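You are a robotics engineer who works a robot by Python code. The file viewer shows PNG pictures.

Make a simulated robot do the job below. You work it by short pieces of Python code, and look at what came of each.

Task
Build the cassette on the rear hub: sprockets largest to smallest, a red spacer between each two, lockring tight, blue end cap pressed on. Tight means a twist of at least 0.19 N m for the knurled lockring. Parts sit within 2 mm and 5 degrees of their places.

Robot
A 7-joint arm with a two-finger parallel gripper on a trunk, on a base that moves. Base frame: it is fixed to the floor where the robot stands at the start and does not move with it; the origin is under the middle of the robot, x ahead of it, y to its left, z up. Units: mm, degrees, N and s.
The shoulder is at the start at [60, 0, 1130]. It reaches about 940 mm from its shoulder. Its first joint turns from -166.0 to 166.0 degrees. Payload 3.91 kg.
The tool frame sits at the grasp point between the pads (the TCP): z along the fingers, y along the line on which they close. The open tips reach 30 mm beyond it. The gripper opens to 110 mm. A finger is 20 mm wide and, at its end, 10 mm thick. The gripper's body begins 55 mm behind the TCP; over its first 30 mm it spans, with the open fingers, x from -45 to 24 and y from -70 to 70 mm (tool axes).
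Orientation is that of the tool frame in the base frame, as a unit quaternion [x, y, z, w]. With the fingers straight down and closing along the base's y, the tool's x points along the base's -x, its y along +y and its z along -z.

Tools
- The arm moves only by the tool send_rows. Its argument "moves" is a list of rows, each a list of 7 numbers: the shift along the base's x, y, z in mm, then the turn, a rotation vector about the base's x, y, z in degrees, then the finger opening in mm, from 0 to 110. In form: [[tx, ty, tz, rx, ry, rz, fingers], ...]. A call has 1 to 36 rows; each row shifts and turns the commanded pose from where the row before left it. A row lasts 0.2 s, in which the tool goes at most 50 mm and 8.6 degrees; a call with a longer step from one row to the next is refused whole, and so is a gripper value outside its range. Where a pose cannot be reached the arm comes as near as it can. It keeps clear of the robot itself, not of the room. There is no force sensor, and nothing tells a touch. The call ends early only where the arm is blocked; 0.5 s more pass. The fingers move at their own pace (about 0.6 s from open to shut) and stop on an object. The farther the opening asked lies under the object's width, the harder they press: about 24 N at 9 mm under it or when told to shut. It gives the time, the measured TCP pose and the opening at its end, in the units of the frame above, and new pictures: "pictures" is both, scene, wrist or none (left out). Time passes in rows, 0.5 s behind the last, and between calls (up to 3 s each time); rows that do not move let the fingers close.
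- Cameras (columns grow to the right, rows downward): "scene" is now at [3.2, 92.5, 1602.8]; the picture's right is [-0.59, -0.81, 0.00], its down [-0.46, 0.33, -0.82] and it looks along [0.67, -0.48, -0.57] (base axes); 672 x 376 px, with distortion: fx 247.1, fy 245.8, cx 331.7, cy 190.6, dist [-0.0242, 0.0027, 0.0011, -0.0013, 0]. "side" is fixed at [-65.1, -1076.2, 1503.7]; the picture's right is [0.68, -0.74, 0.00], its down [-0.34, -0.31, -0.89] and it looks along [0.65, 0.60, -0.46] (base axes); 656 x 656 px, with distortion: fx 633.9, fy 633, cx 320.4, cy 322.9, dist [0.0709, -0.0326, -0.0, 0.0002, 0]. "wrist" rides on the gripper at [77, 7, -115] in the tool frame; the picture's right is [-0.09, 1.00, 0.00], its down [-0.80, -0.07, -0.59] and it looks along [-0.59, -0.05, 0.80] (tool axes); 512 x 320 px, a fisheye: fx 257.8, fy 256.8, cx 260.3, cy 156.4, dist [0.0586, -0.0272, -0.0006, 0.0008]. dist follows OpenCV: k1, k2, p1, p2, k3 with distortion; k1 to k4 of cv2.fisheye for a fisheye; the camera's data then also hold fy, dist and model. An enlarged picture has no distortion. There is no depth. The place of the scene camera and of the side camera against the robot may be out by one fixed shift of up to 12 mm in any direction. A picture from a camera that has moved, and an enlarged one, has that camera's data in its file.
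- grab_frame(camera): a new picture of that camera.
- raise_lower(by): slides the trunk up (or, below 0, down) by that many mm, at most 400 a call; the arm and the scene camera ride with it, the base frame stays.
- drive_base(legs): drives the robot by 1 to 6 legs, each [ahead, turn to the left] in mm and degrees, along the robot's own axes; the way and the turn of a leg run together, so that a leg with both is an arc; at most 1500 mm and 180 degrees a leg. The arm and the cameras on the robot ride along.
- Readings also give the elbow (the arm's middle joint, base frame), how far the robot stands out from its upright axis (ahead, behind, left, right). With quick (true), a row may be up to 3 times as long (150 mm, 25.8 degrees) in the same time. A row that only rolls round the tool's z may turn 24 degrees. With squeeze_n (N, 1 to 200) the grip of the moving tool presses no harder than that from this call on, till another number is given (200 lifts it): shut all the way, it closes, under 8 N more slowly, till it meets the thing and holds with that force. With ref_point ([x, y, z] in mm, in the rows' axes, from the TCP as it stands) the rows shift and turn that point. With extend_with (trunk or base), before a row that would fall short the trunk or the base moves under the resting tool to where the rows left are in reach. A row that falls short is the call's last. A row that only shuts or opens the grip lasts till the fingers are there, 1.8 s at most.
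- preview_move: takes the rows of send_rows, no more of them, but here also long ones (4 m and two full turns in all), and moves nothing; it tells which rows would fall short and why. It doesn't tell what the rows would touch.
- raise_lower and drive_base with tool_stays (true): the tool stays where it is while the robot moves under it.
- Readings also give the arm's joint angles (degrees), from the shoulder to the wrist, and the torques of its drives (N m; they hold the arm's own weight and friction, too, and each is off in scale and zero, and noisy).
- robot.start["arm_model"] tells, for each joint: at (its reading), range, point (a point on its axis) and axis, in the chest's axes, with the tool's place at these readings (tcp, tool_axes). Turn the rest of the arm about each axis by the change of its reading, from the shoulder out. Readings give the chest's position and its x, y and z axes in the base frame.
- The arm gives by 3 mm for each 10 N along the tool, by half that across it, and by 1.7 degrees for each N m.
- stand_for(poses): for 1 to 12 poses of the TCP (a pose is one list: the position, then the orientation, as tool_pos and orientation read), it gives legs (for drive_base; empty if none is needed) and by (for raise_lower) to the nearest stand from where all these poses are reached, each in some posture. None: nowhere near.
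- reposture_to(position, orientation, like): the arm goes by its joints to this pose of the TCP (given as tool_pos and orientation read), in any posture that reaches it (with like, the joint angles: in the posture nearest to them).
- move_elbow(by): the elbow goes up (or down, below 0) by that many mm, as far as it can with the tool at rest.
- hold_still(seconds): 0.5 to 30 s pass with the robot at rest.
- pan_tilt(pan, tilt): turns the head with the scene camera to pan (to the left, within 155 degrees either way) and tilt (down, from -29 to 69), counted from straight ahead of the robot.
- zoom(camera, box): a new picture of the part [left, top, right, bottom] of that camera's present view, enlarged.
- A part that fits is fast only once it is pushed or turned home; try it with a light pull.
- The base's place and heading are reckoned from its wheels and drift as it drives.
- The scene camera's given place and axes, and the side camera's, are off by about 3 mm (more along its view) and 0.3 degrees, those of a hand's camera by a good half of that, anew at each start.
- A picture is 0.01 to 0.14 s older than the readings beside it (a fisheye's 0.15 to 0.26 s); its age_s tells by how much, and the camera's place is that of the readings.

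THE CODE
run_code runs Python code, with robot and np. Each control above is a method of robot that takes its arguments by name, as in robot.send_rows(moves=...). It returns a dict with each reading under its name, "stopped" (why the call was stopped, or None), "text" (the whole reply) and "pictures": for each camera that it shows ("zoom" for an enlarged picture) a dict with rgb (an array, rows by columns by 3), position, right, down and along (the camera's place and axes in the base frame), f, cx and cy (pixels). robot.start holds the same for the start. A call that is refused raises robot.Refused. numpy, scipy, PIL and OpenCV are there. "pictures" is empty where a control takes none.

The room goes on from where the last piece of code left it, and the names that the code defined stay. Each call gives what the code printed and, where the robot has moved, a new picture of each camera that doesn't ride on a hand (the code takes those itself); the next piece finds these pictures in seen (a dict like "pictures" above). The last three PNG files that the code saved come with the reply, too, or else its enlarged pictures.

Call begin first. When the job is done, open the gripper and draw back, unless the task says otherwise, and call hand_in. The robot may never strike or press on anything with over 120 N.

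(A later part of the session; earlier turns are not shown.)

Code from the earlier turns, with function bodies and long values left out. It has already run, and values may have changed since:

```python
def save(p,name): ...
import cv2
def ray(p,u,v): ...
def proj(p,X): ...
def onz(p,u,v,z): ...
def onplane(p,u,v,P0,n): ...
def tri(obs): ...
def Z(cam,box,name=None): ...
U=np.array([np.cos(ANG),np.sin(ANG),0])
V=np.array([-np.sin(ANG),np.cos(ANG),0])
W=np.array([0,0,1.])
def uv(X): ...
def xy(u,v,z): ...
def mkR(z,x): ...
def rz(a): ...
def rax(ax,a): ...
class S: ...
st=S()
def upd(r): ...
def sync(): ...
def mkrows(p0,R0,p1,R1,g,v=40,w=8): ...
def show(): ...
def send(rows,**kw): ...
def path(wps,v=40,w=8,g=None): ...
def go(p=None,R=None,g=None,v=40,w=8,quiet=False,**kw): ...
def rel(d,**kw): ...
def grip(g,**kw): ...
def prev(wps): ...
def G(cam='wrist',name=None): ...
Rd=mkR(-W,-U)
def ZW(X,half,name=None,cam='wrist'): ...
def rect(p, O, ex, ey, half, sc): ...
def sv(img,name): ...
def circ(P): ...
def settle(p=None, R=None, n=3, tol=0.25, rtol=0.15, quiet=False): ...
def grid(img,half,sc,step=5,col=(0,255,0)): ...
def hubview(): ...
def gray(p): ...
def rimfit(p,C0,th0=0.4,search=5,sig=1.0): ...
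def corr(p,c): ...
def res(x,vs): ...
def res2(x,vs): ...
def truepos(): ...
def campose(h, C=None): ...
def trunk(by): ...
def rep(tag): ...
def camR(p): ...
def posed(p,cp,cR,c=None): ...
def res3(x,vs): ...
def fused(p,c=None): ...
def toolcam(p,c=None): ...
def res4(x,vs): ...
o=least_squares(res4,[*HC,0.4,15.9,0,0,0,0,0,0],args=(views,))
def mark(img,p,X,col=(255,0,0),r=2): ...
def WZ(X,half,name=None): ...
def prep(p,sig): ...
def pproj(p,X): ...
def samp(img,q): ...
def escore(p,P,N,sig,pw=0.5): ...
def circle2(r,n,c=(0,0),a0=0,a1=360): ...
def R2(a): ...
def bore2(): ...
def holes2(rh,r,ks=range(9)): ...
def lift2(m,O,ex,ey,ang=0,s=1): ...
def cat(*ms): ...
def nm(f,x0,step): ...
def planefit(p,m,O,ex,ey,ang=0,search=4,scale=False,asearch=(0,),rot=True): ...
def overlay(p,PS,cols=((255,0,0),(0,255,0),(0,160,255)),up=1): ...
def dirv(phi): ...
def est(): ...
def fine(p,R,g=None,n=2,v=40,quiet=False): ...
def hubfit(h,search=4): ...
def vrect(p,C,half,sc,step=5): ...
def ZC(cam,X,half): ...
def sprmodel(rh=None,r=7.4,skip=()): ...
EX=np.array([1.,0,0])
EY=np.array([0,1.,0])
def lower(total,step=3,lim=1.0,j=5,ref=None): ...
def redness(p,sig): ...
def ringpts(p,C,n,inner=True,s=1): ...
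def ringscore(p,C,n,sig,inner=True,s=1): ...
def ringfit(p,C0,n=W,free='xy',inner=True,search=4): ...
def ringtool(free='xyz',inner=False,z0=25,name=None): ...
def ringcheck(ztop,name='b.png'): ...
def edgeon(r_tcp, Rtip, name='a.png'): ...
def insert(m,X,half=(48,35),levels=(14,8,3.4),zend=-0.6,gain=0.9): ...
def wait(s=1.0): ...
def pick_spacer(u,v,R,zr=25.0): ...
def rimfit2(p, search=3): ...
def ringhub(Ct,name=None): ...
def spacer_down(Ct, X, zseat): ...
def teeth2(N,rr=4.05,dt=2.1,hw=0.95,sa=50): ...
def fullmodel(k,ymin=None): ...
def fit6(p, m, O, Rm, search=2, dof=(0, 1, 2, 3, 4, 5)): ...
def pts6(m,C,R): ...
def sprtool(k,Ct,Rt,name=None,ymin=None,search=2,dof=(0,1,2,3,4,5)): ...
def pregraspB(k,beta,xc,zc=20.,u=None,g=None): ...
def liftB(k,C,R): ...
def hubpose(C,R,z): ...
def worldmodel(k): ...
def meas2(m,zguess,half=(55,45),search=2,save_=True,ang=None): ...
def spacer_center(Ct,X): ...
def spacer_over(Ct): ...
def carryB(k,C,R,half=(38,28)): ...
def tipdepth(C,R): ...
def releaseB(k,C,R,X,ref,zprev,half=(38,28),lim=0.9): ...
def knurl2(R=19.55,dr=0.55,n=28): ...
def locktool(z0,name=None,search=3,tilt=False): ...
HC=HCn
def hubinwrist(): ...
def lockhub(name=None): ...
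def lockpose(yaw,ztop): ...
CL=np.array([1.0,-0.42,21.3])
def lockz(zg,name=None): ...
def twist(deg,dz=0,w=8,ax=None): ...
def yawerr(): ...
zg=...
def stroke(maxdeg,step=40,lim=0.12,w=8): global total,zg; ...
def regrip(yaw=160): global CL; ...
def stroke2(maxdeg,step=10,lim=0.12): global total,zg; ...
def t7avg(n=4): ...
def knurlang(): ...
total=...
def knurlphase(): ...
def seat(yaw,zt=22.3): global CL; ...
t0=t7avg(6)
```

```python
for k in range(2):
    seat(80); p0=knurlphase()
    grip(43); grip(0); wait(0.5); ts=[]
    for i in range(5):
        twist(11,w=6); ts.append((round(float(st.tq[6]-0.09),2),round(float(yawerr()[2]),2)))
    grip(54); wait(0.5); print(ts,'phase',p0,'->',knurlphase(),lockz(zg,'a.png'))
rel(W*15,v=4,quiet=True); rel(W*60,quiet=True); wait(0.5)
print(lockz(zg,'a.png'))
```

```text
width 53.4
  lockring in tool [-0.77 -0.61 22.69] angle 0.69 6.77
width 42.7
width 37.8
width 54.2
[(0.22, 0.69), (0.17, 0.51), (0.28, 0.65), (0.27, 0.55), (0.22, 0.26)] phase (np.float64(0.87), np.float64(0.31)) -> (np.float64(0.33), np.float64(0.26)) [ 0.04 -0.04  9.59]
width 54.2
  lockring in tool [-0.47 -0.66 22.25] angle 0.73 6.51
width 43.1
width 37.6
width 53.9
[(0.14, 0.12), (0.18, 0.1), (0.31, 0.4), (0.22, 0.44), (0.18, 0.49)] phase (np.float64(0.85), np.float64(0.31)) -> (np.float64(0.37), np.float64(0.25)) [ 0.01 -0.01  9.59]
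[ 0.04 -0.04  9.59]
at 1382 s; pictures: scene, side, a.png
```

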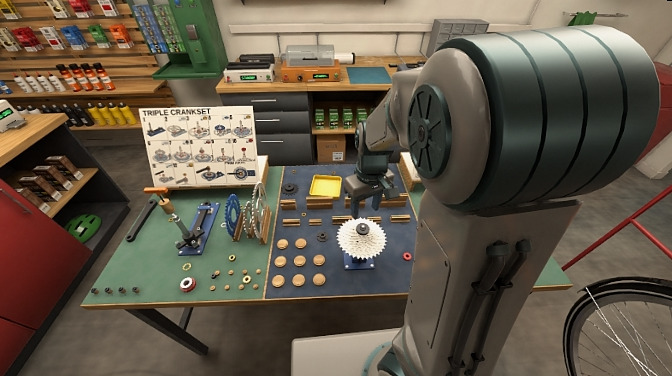

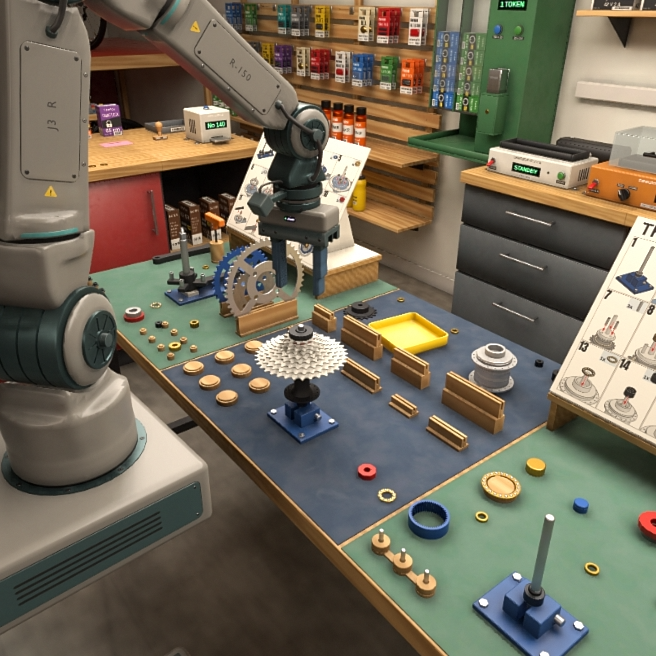

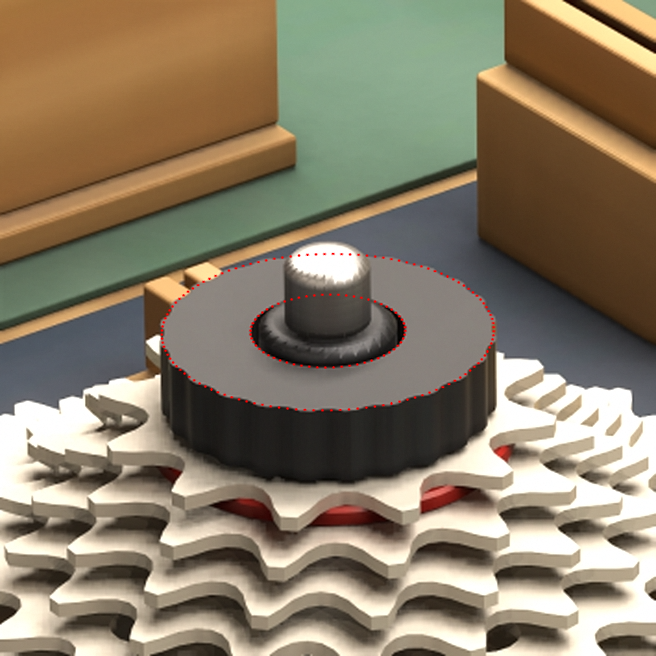

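```python
z=ZC('side',[642,-887,860],40); sv(z['rgb'],'c.png')
f=z['rgb'].astype(int); mk=(f[...,2]-f[...,1]>25)&(f[...,2]-f[...,0]>50)
n,lab,stt,cen=cv2.connectedComponentsWithStats(mk.astype(np.uint8)); i=1+np.argmin([np.hypot(*(c-328))+1e4*(s[4]<500) for c,s in zip(cen[1:],stt[1:])])
CAP=onz(z,*cen[i],855); print(CAP,uv(CAP),stt[i])
go(HC+W*130,Rd,g=60,quiet=True)
prev([(CAP*[1,1,0]-U*30+W*1110,Rd),(CAP*[1,1,0]+W*1000,Rd),(CAP*[1,1,0]+W*882,Rd)])
fine(CAP*[1,1,0]-U*30+W*1110,Rd)
w=fused(G('wrist')); sv(grid(rect(w,CAP*[1,1,0]-U*20+W*850,-V,U,160,2.5),160,2.5,20),'a.png')
c1=WZ(CAP,26); sv(grid(rect(c1,CAP*[1,1,0]+W*860,-V,U,25,12),25,12),'b.png')
```

```text
[ 654.81 -883.83  855.  ] [ 800.97 -753.9   855.  ] [ 272  253  119  126 8357]
every row is in reach
p [ 625.  -878.6 1110. ] uv [ 770.71 -754.04 1110.  ] err [-0.28 -0.09  0.  ] rerr [ 0.    0.   -0.13] w 59.9 q [ 20.1  50.4 -35.8  62.3  27.8  75.  -49.6] tq [ -0.04 -23.08  -3.83  -6.97   0.02   0.03   0.1 ]
at 1388 s; pictures: scene, side, c.png, a.png, b.png
```

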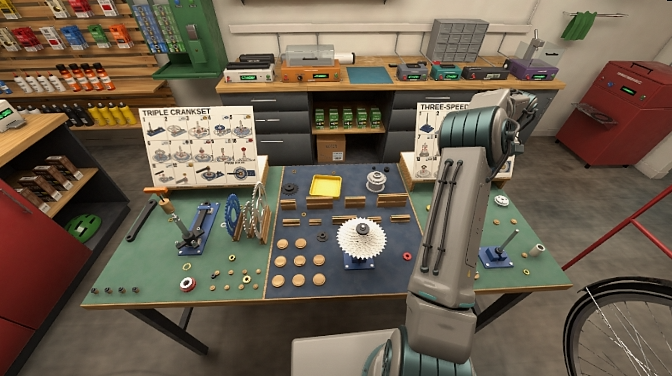

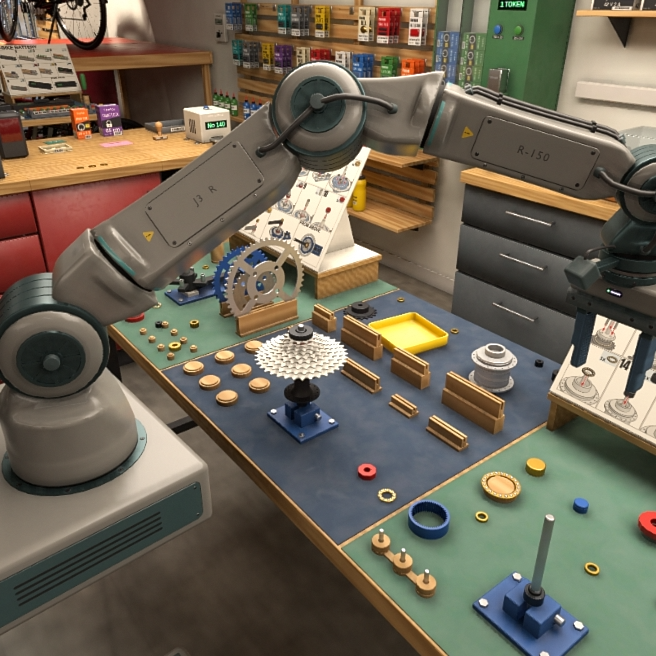

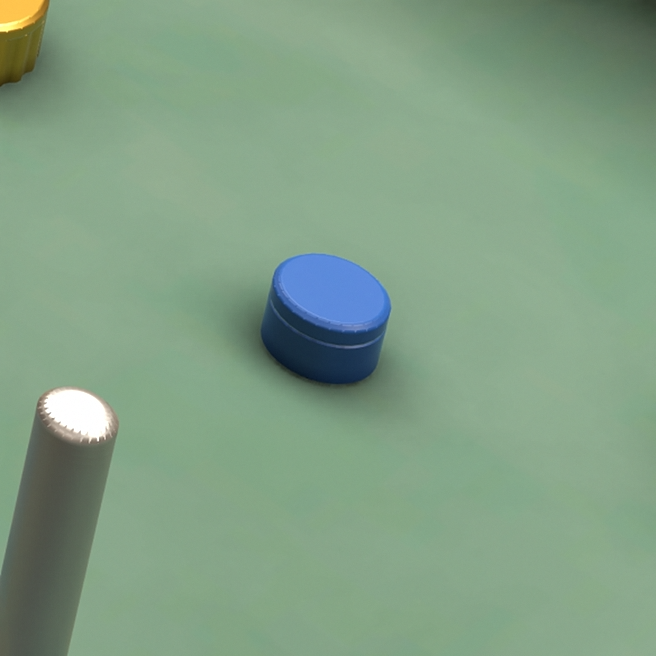

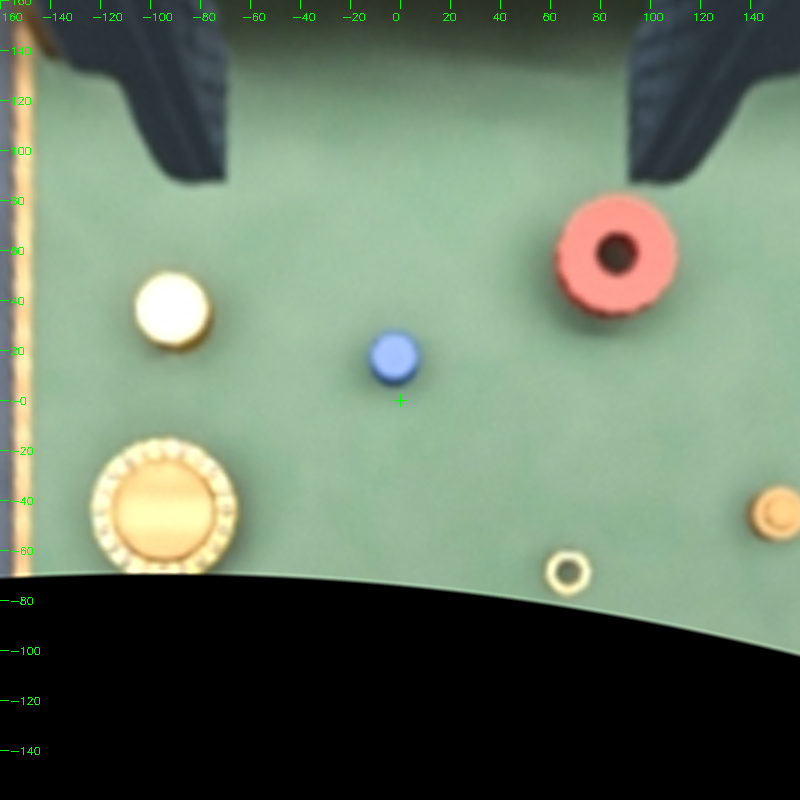

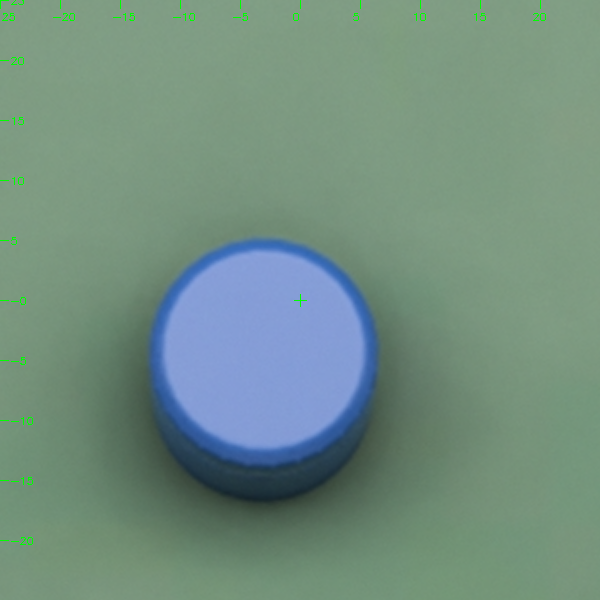

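```python
CAP=xy(796.9,-750.9,861)
mC=circle2(8.4,90)
fine(CAP+W*65,Rd,g=36); c2=WZ(CAP,35)
fine(CAP-U*45+W*60,rax(V,-15)*Rd,quiet=True); c3=WZ(CAP,35)
ob=[];ims=[]
for p in (c1,c2,c3):
    O,a,s,f=planefit(p,mC,CAP,EX,EY,search=3,scale=True,rot=False); print(uv(O),s*8.4,f); ob.append((p,*pproj(p,O[None])[0])); ims.append(overlay(p,[lift2(mC,O,EX,EY,0,s)[0]]))
X,e=tri(ob); print(uv(X),e); sv(np.hstack(ims[1:]),'a.png'); sv(vrect(c3,X,20,15,2),'b.png')
```

```text
p [ 652.5 -879.9  926. ] uv [ 798.   -750.45  926.  ] err [1.17 0.25 0.  ] rerr [-0.   -0.   -0.13] w 35.9 q [ 20.8  66.3 -31.9  61.8  33.9  60.3 -50.4] tq [ -0.07 -25.64  -4.21  -6.23   0.01   0.02   0.08]
[ 796.53 -750.9   861.  ] 8.335373175137786 7.572585582733154
[ 796.54 -750.55  861.  ] 8.272303952211024 6.171807289123535
[ 798.55 -751.28  861.  ] 8.69005865589973 5.446761608123779
[ 795.54 -750.84  863.91] [0.16, 0.44, 0.36]
at 1397 s; pictures: scene, side, a.png, b.png
```

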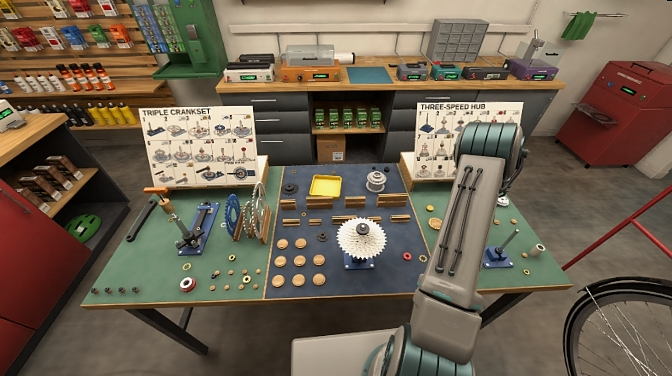

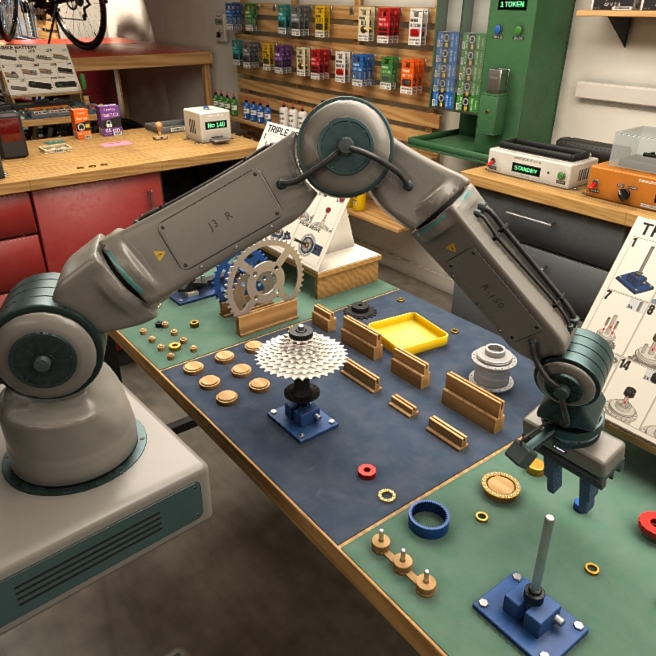

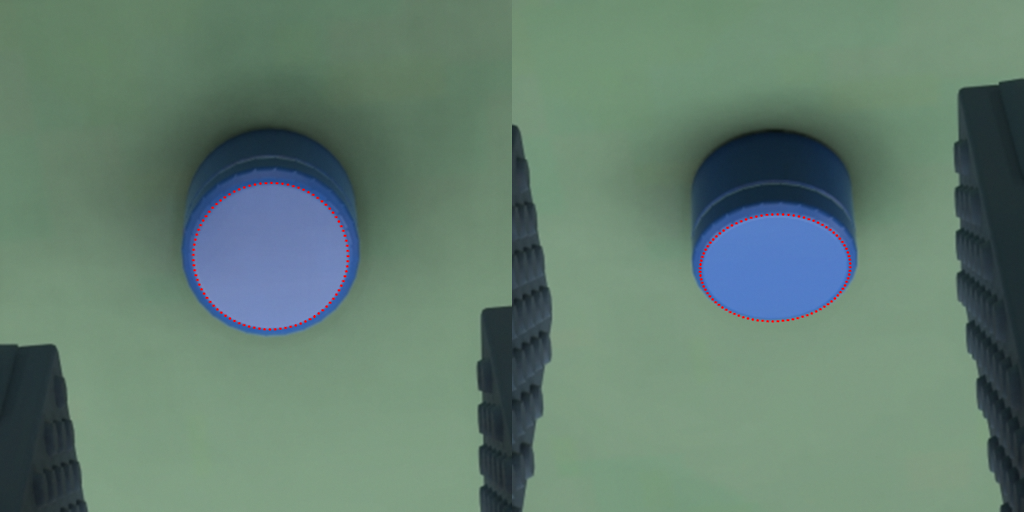

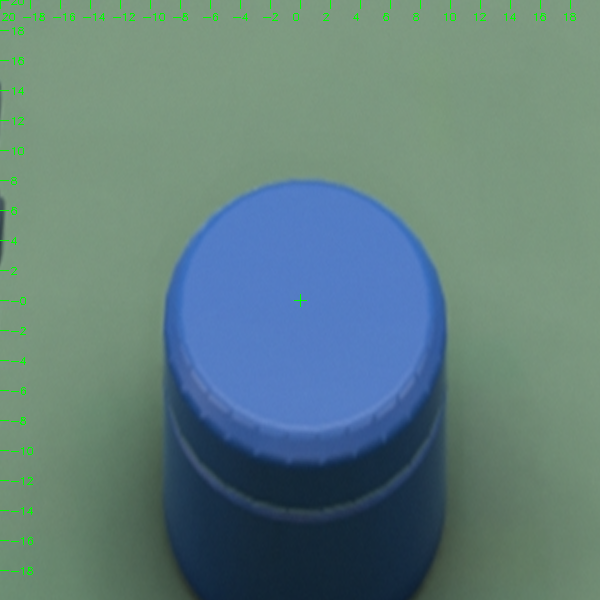

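```python
CH=12.0; CR=9.45
def cappts(p,C,n,H=None,Rr=None,top=True):
    H=CH if H is None else H; Rr=CR if Rr is None else Rr
    n=np.array(n,float); e=p['position']-C; e=e-n*(e@n); dist=np.linalg.norm(e); e/=dist; t=np.cross(n,e)
    def arc(r,h,a0,a1,k):
        a=np.radians(np.linspace(a0,a1,k)); return C+n*h+r*(np.cos(a)[:,None]*e+np.sin(a)[:,None]*t),-np.sin(a)[:,None]*e+np.cos(a)[:,None]*t
    L=[arc(Rr-0.25,-0.7,110,250,30),arc(Rr,-H+0.2,-75,75,30)]
    if top: L.append(arc(Rr-1.15,0,-90,90,24))
    al=np.arccos(Rr/dist)
    for s in (-1,1):
        hs=np.linspace(-H+1,-1.5,10); L.append((C+hs[:,None]*n+Rr*(np.cos(al)*e+s*np.sin(al)*t),np.tile(n,(10,1))))
    return cat(*L)
def capfit(p,C0,n=W,free=(0,1,2),search=2.5,top=True):
    C0=np.array(C0,float); n=np.array(n,float); ex=np.array([1.,0,0]); ex-=n*(ex@n); ex/=np.linalg.norm(ex); ey=np.cross(n,ex)
    los=C0-p['position']; los/=abs(los@n); mk=np.array([i in free for i in range(4)],float)
    un=lambda x:(C0+x[0]*ex+x[1]*ey-x[2]*mk[2]*los,CH+x[3]*mk[3])
    f=lambda x,sig:-escore(p,*cappts(p,un(x)[0],n,un(x)[1],top=top),sig)
    gs=np.arange(-search,search+.01,.5); _,a,b=min((f([a,b,0,0],3),a,b) for a in gs for b in gs)
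    o=nm(lambda x:f(x,2.5),[a,b,0,0],[.3,.3,1.5,.5]); o=nm(lambda x:f(x,1.3),o.x,[.1,.1,.6,.2])
    return (*un(o.x),-o.fun)
ob=[];ims=[]
for p in (c1,c2,c3):
    C,H,f=capfit(p,xy(796.2,-750.8,862.5),free=(0,1,3)); print(uv(C),H,f); ob.append((p,*pproj(p,C[None])[0])); ims.append(overlay(p,[cappts(p,C,W,H)[0]]))
    C,H,f=capfit(p,C,free=(0,1,2,3)); print('   free',uv(C),H,f)
X,e=tri(ob); print(uv(X),e); sv(np.hstack(ims),'a.png')
```

```text
[ 795.21 -750.85  862.5 ] 9.701411641863146 6.018588542938232
   free [ 799.51 -750.94  848.81] 13.737338805049335 6.4068098068237305
[ 796.06 -750.48  862.5 ] 13.704980112155837 5.4525604248046875
   free [ 796.07 -750.48  862.48] 13.709433558518596 5.45264196395874
[ 796.93 -751.22  862.5 ] 13.317345029571896 5.7613396644592285
   free [ 795.49 -751.17  863.91] 13.043485978385709 5.844050407409668
[ 794.82 -750.8   864.69] [0.23, 0.48, 0.36]
at 1397 s; pictures: a.png
```

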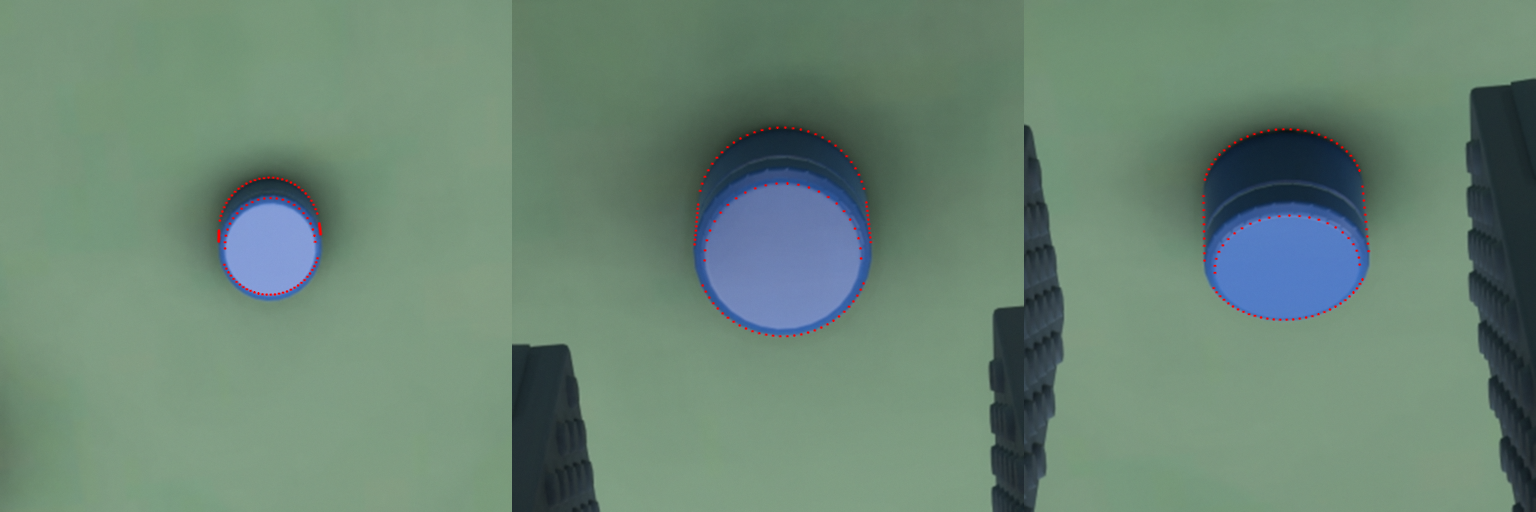

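```python
show()
import inspect
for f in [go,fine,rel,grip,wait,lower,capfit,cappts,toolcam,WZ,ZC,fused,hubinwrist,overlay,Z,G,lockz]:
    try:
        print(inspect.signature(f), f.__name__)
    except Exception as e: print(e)
print(CAP, CR, CH, HC)
p=G('wrist'); sv(p['rgb'],'w.png')
```

```text
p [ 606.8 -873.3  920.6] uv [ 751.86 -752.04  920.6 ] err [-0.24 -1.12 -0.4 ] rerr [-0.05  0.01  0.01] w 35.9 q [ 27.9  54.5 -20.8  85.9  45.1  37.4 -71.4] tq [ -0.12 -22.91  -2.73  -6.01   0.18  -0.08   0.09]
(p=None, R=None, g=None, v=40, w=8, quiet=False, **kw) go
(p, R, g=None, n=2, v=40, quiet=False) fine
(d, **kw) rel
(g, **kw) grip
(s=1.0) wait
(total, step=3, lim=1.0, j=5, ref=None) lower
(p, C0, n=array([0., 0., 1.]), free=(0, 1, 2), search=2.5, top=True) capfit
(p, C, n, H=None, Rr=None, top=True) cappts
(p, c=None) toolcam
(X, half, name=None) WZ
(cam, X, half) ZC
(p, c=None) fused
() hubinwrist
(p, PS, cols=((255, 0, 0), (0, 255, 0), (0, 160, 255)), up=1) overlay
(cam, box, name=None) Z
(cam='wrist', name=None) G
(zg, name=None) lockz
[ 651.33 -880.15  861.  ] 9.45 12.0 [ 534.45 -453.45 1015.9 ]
at 1397 s; pictures: w.png
```

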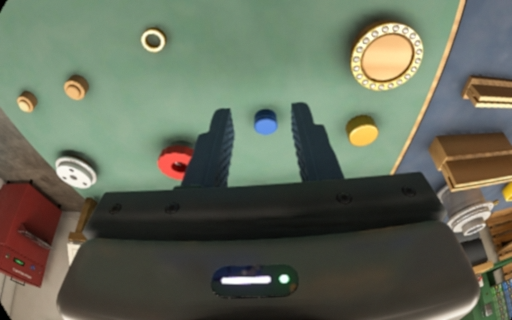

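```python
CH=13.3
CAP=xy(795.7,-750.8,863.5)
print(CAP)
fine(CAP+W*45,Rd,g=40,v=30)
wait(0.6)
z=Z('wrist',[190,35,330,175])
t=toolcam(z)
Ct0=st.R.inv().apply(CAP-st.p) if hasattr(st.R,'inv') else st.R.T@(CAP-st.p)
print(Ct0)
C,H,s=capfit(t,Ct0,n=np.array([0,0,-1.]),free=(0,1),search=4)
print(C,H,s)
o=overlay(t,[cappts(t,C,np.array([0,0,-1.]),H)])
sv(o,'o.png')
```

```text
[ 650.17 -879.84  863.5 ]
p [ 651.3 -879.9  908.2] uv [ 796.82 -750.66  908.2 ] err [ 1.13 -0.06 -0.3 ] rerr [ 0.1  -0.12 -0.01] w 40.2 q [ 21.4  67.6 -30.7  61.9  33.7  58.6 -50.5] tq [ -0.02 -25.59  -4.06  -5.96   0.01   0.05   0.1 ]
[ 1.22 -0.14 44.7 ]
[ 0.11 -1.02 44.7 ] 13.3 5.747642993927002
Traceback (most recent call last):
  File "code109", line 12, in <module>
    o=overlay(t,[cappts(t,C,np.array([0,0,-1.]),H)])
  File "code27", line 57, in overlay
    for q in (pproj(p,P)+.5)*up-.5: cv2.circle(im,(int(round(q[0]*16)),int(round(q[1]*16))),10,c,-1,cv2.LINE_AA,4)
                                                       ~~~~~^^^^^^^^^
TypeError: type numpy.ndarray doesn't define __round__ method
at 1401 s; pictures: scene, side, 2818_zoom.png
```

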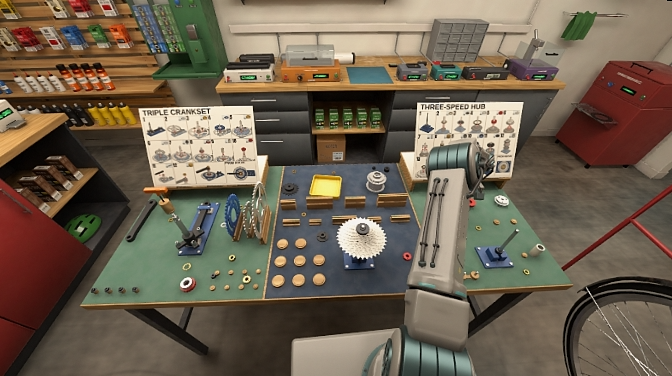

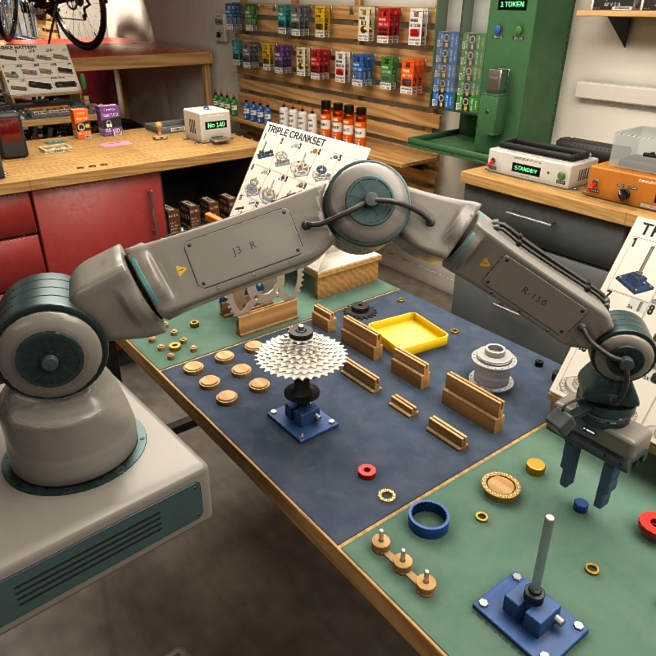

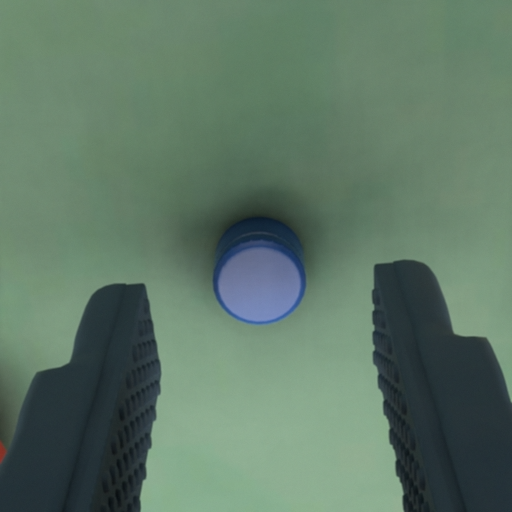

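```python
print(type(cappts(t,C,np.array([0,0,-1.]),H)))
a=Z('side',[480,320,590,430],'a.png')
b=Z('scene',[260,150,430,300],'b.png')
c=Z('scene',[80,170,280,310],'c.png')
```

```text
<class 'tuple'>
at 1401 s; pictures: a.png, b.png, c.png
```

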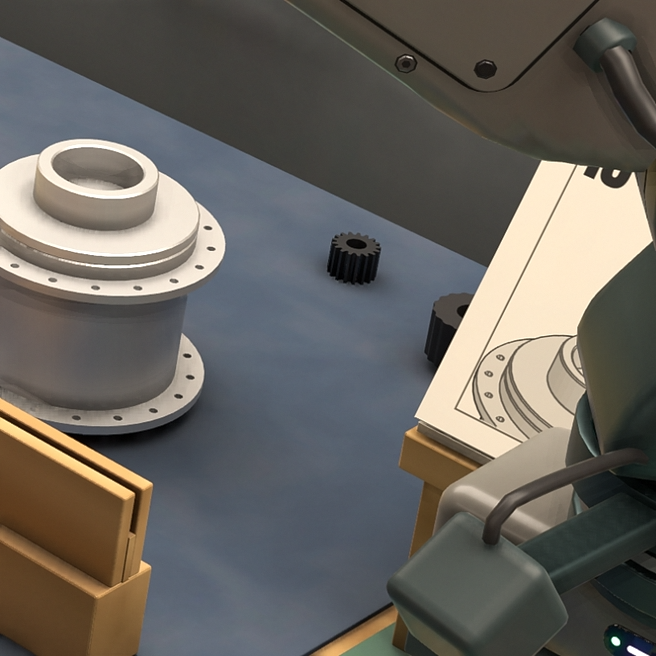

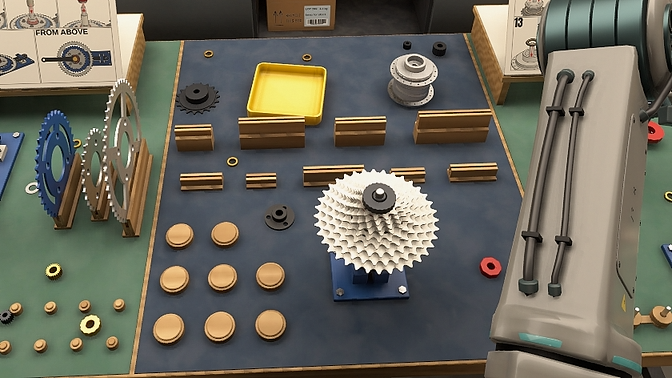

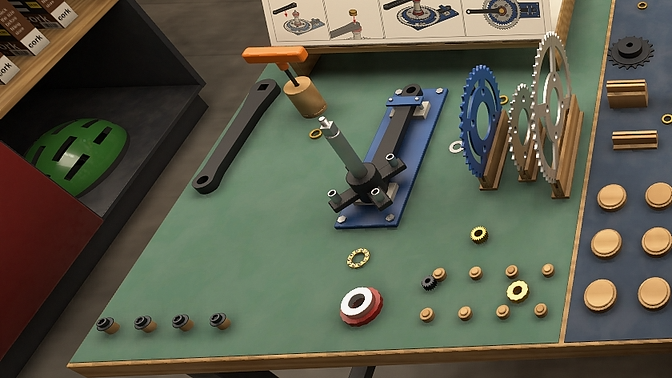

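```python
DN=np.array([0,0,-1.])
def capt(name='o.png',free=(0,1),C0=None,search=4):
    z=Z('wrist',[190,55,330,195]); t=toolcam(z)
    if C0 is None: C0=st.R.inv().apply(CAP-st.p) if hasattr(st.R,'inv') else st.R.T@(CAP-st.p)
    C,H,s=capfit(t,np.array(C0,float),n=DN,free=free,search=search)
    pts=cappts(t,C,DN,H)
    try:
        sv(overlay(t,[pts[0]]),name)
    except Exception as e: print('ov',e,[np.shape(x) for x in pts])
    print('C0',np.round(C0,2),'C',np.round(C,2),'H',H,'s',round(s,2))
    return C,t
go(st.cp+np.array([0,0,-12]),Rd,v=20,quiet=True); wait(0.6); show()
C,t=capt()
C,t=capt('o2.png',free=(0,1,2))
```

```text
p [ 651.2 -878.4  897.1] uv [ 796.46 -749.2   897.1 ] err [1.03 1.44 0.6 ] rerr [ 0.1  -0.12 -0.01] w 40.2 q [ 21.6  68.7 -30.3  61.7  33.9  57.7 -50.5] tq [ -0.16 -25.57  -4.11  -6.06   0.     0.06   0.09]
C0 [ 0.82 -1.67 33.6 ] C [-0.1  -1.65 33.6 ] H 13.3 s 5.29
C0 [ 0.82 -1.67 33.6 ] C [ 0.33 -1.61 32.78] H 13.3 s 5.11
at 1402 s; pictures: scene, side, o.png, o2.png
```

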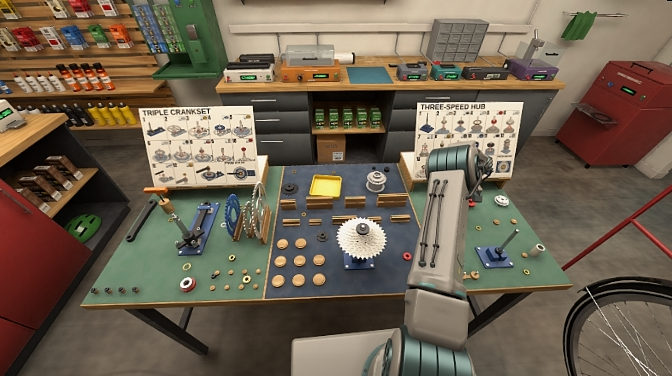

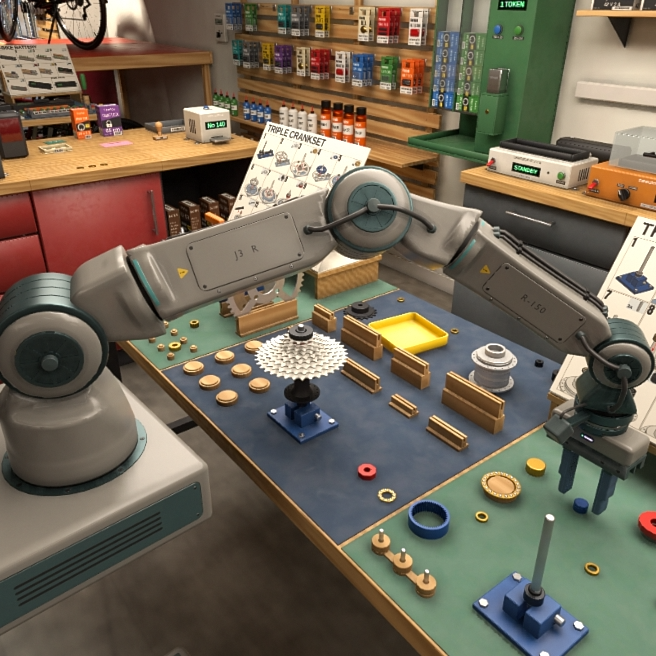

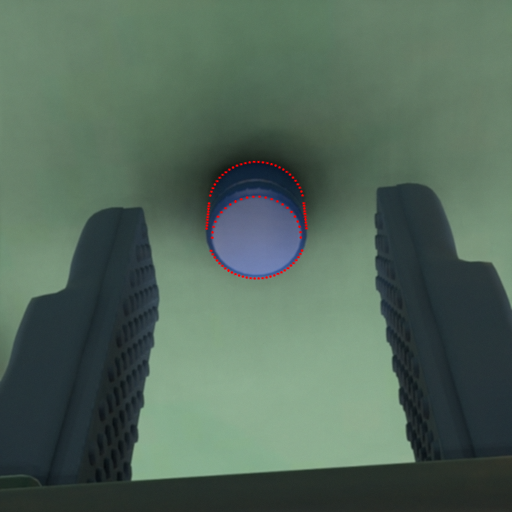

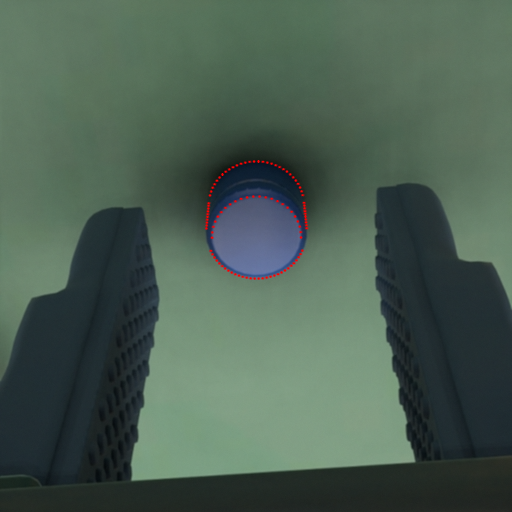

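```python
def Rap(R,v): return R.apply(v) if hasattr(R,'apply') else R@np.array(v,float)
go(st.cp+Rap(Rd,[0.1,-1.0,8]),Rd,g=32,v=15,quiet=True); wait(0.6); show()
C,t=capt(C0=[0,-0.6,25.3])
C,t=capt('o2.png',C0=[0,-0.6,25.3],free=(0,1,2))
zs=Z('side',[555,470,615,530],'s.png')
```

```text
p [ 650.3 -880.3  888.3] uv [ 795.91 -751.23  888.3 ] err [ 0.41  0.51 -0.2 ] rerr [ 0.11 -0.01 -0.01] w 32.0 q [ 21.9  69.4 -30.   61.4  34.   57.2 -50.6] tq [ -0.14 -25.59  -4.1   -6.19   0.02   0.03   0.12]
C0 [ 0.  -0.6 25.3] C [-0.6  -0.14 25.3 ] H 13.3 s 5.06
C0 [ 0.  -0.6 25.3] C [-1.02 -0.16 26.06] H 13.3 s 4.97
at 1404 s; pictures: scene, side, o.png, o2.png, s.png
```

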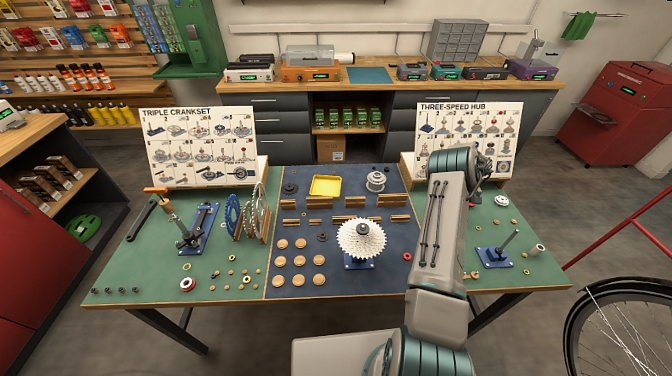

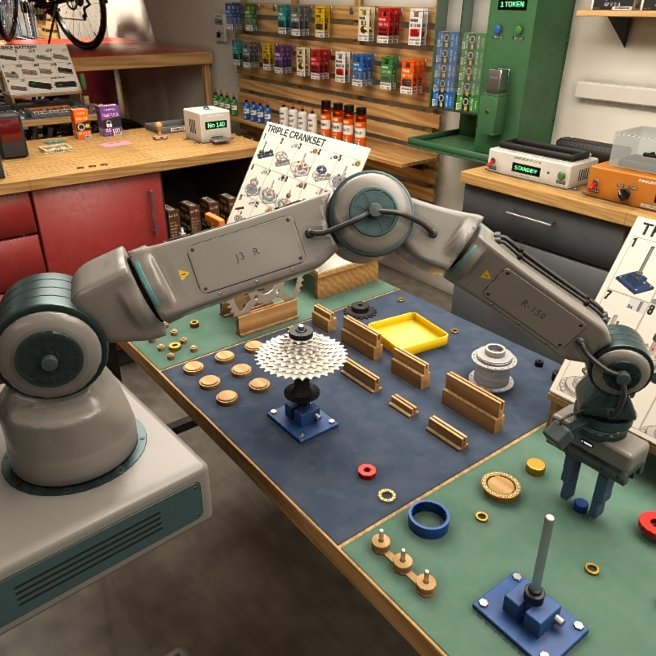

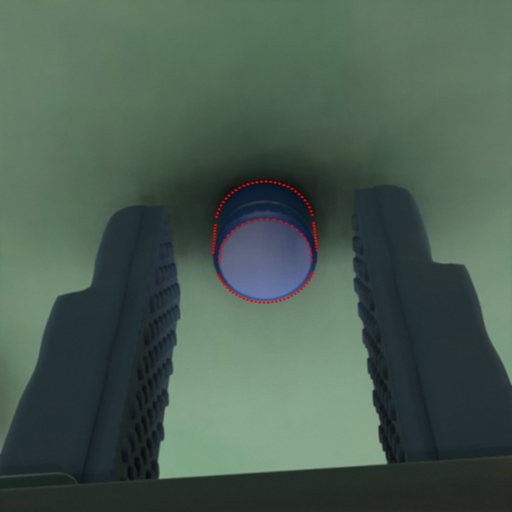

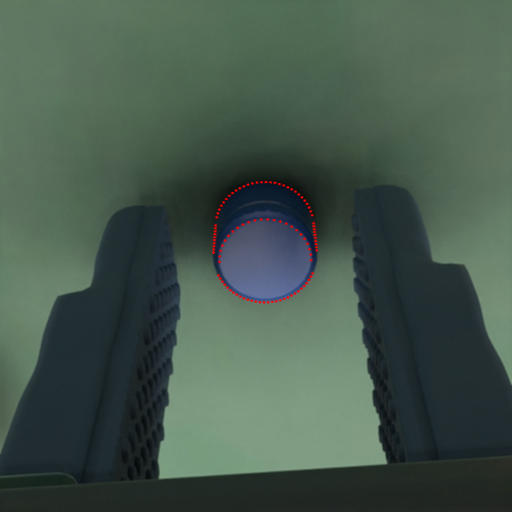

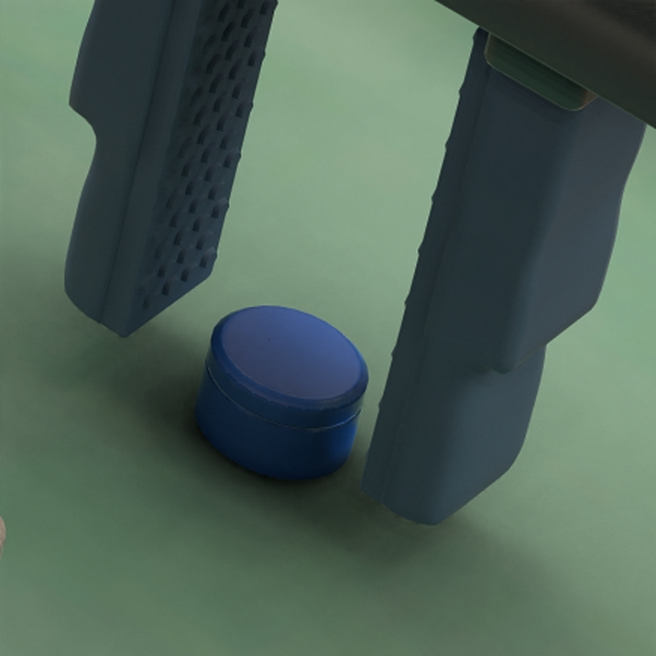

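```python
go(st.cp+Rap(Rd,[-0.5,0,5.0]),Rd,g=32,v=15,quiet=True); wait(0.6); show()
C,t=capt(C0=[0,-0.4,20.5])
grip(23); wait(0.4); grip(0); wait(0.6); show()
C,t=capt('o1.png',C0=[0,-0.4,20.5])
rel(W*25,v=15); wait(0.6); show()
C,t=capt('o2.png',C0=[0,-0.4,20.5])
zs=Z('side',[555,455,615,515],'s.png')
```

```text
p [ 651.2 -879.6  883. ] uv [ 796.67 -750.38  883.  ] err [ 0.81  1.3  -0.5 ] rerr [ 0.1  -0.12 -0.01] w 32.0 q [ 21.1  70.6 -31.8  60.8  36.3  57.5 -51.5] tq [  0.01 -25.69  -4.16  -5.95   0.     0.03   0.07]
C0 [ 0.  -0.4 20.5] C [ 0.24 -0.05 20.5 ] H 13.3 s 4.71
width 22.7
width 18.4
p [ 651.3 -879.7  882.7] uv [ 796.79 -750.46  882.7 ] err [ 0.91  1.2  -0.8 ] rerr [ 0.11 -0.01 -0.01] w 18.4 q [ 21.2  70.7 -31.8  60.7  36.3  57.5 -51.5] tq [ -0.13 -25.76  -4.22  -6.02   0.     0.04   0.08]
C0 [ 0.  -0.4 20.5] C [ 0.16 -0.46 20.5 ] H 13.3 s 4.69
p [ 651.1 -879.9  907.2] uv [ 796.63 -750.69  907.2 ] err [ 0.71  1.   -1.3 ] rerr [ 0.1  -0.12 -0.01] w 18.4 q [ 20.9  68.3 -32.2  61.4  35.4  59.1 -51.2] tq [ -0.4  -25.8   -4.36  -6.34  -0.09   0.1    0.11]
p [ 651.2 -880.1  907.1] uv [ 796.76 -750.87  907.1 ] err [ 0.81  0.8  -1.4 ] rerr [ 0.11 -0.01 -0.01] w 18.4 q [ 20.9  68.3 -32.2  61.4  35.3  59.1 -51.2] tq [  0.02 -25.45  -4.25  -6.16  -0.01   0.03   0.1 ]
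C0 [ 0.  -0.4 20.5] C [ 0.16 -0.42 20.5 ] H 13.3 s 6.4
at 1409 s; pictures: scene, side, o1.png, o2.png, s.png
```

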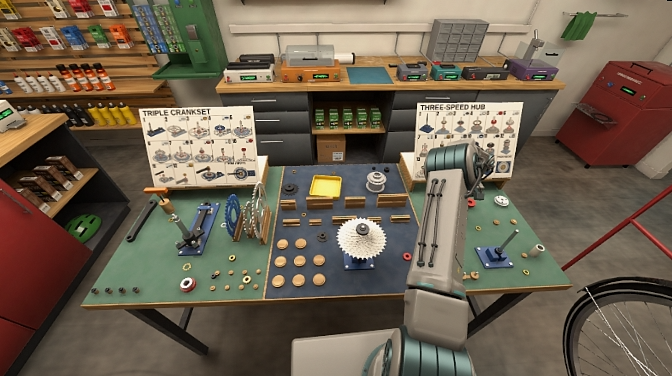

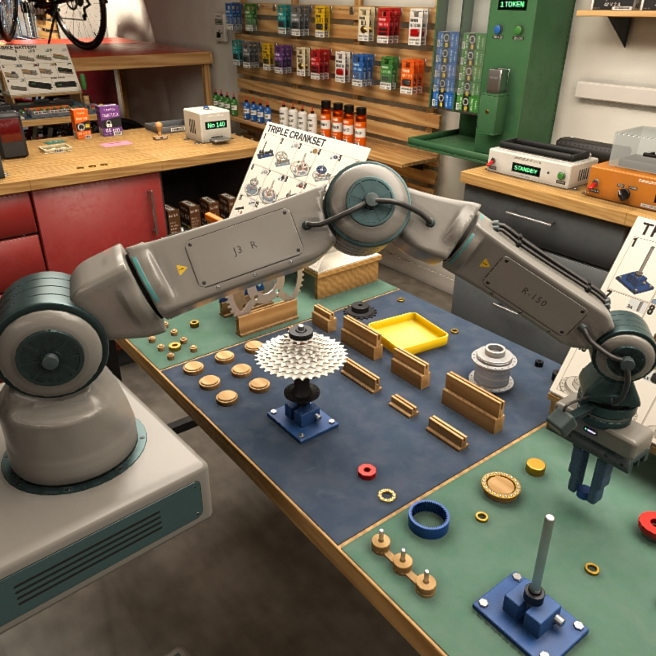

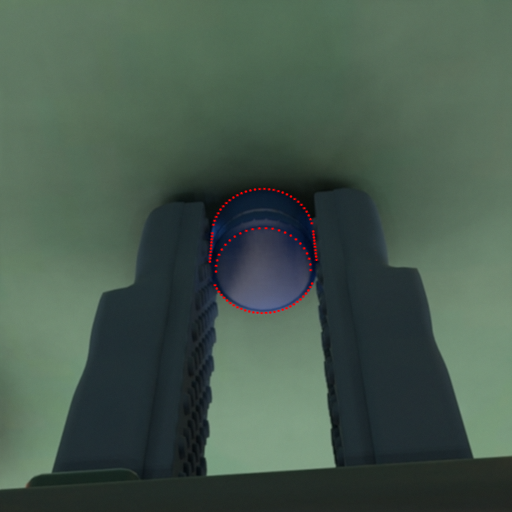

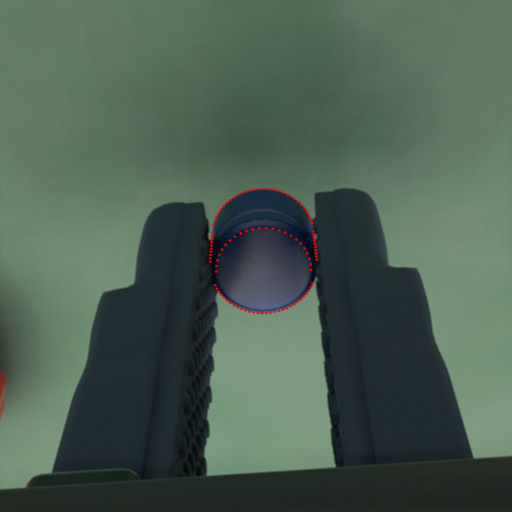

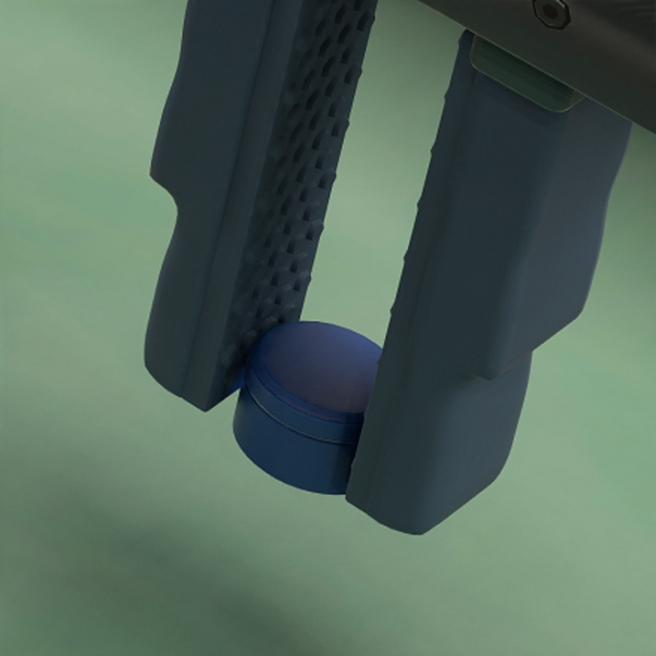

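```python
CT=np.array([0.16,-0.42,20.5])
go(np.array([st.cp[0]-15,st.cp[1]+3,1125]),Rd,v=35)
print(prev([(HC+W*110,Rd),(HC+W*45,Rd)]))
go(HC+W*110,Rd,v=40)
fine(HC+W*75,Rd,v=20)
wait(0.6); show()
C,t=capt('o2.png',C0=CT)
p,Hh,s,pts=hubinwrist(); print(Hh,s, Hh-HC)
sv(overlay(p,[pts]),'h.png')
```

```text
p [ 637.7 -875.1 1127.9] uv [ 782.59 -748.34 1127.9 ] err [2.31 2.8  2.9 ] rerr [ 0.11 -0.01 -0.01] w 18.4 q [ 19.7  51.2 -37.1  58.   28.7  78.7 -48.3] tq [ -0.07 -23.23  -3.73  -7.17   0.04   0.13   0.11]
every row is in reach
every row is in reach
p [ 533.7 -452.  1126.1] uv [ 605.31 -350.35 1126.1 ] err [-0.75  1.45  0.2 ] rerr [-0.01 -0.11 -0.01] w 18.4 q [-41.1   7.3 -40.7 124.6   6.3  49.9  -0.7] tq [ 0.19 -8.91 -0.68 -6.53  0.1   0.09  0.06]
p [ 535.  -453.1 1090. ] uv [ 606.78 -351.2  1090.  ] err [ 0.55  0.35 -0.9 ] rerr [ 0.11 -0.01 -0.01] w 18.4 q [-38.6  11.7 -39.3 127.1  10.8  44.3  -5.1] tq [-0.07 -9.92 -1.36 -6.19  0.    0.03  0.09]
p [ 535.  -453.1 1090. ] uv [ 606.78 -351.2  1090.  ] err [ 0.55  0.35 -0.9 ] rerr [ 0.11 -0.01 -0.01] w 18.4 q [-38.6  11.7 -39.3 127.1  10.8  44.3  -5.1] tq [ 0.01 -9.8  -1.34 -6.2   0.02  0.04  0.06]
C0 [ 0.16 -0.42 20.5 ] C [ 0.18 -0.41 20.5 ] H 13.3 s 8.71
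[ 534.97 -453.12 1015.9 ] 10.387007713317871 [0.52 0.33 0.  ]
at 1417 s; pictures: scene, side, o2.png, h.png
```

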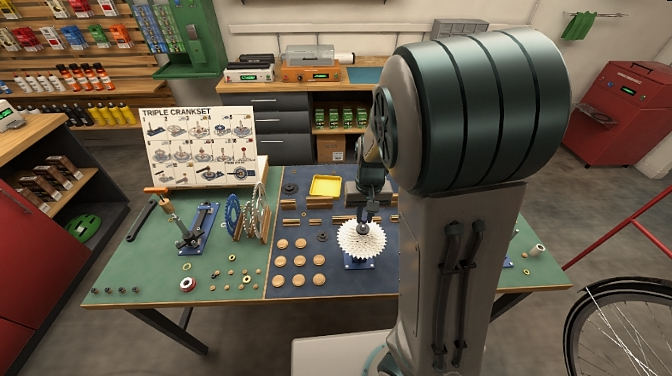

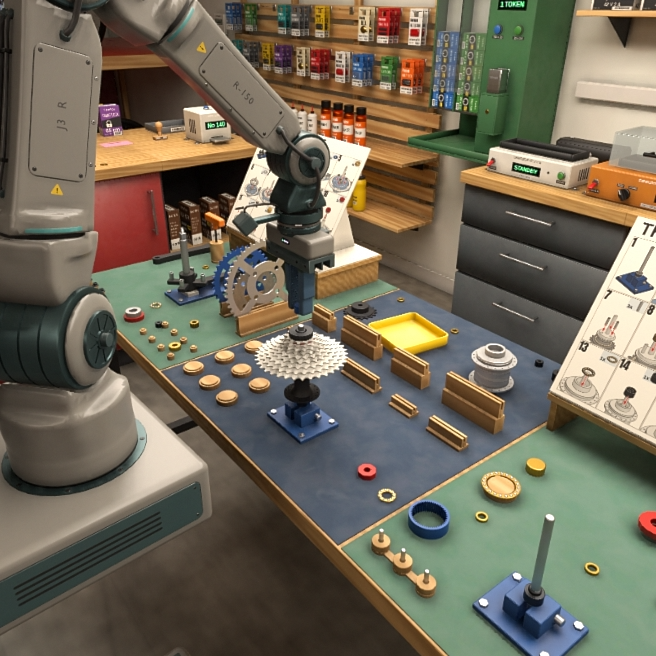

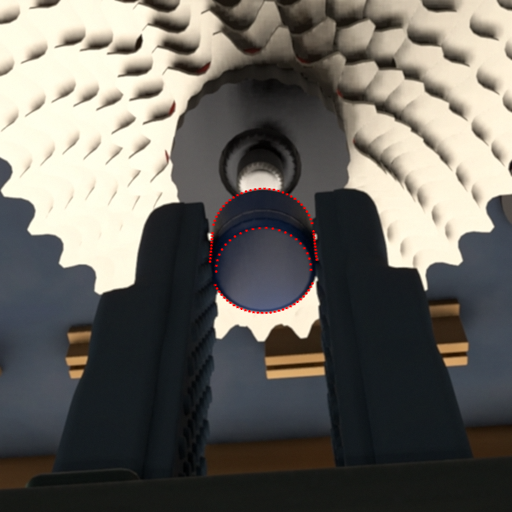

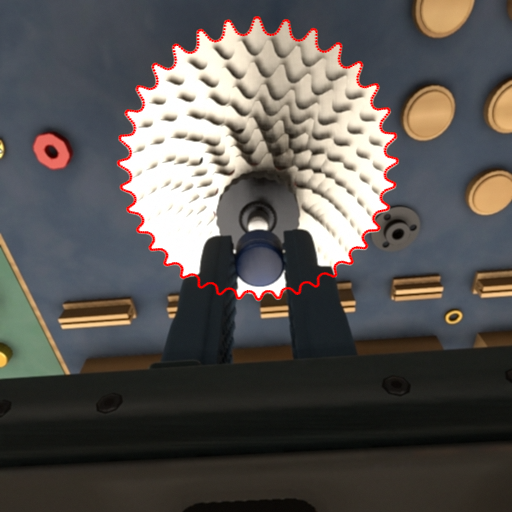

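```python
go(st.cp+np.array([0,0,-17.]),Rd,v=12,quiet=True); wait(0.8); show()
p,Hh,s,pts=hubinwrist(); 
def capw(p=None):
    return st.p+Rap(st.R,CT)
print(Hh,s,Hh-HC)
def circ(C,r,n=60):
    a=np.linspace(0,2*np.pi,n,endpoint=False); return np.array(C)+r*np.c_[np.cos(a),np.sin(a),0*a]
def views(half=24,zc=20):
    out={}
    for cam in ['side','scene']:
        q=ZC(cam,HC+W*zc,half); out[cam]=q
        sv(q['rgb'],cam+'.png')
    return out
vv=views()
z=Z('wrist',[210,70,310,170],'wz.png')
```

```text
p [ 535.3 -452.4 1073.7] uv [ 606.95 -350.46 1073.7 ] err [ 0.85  1.05 -0.2 ] rerr [-0.47 -0.07  0.1 ] w 18.4 q [-40.1  14.6 -41.3 128.1  13.8  41.7  -7.9] tq [ -0.07 -10.4   -1.44  -5.84   0.     0.05   0.11]
[ 534.95 -453.25 1015.9 ] 10.855183601379395 [0.5 0.2 0. ]
at 1419 s; pictures: scene, side, side.png, scene.png, wz.png
```

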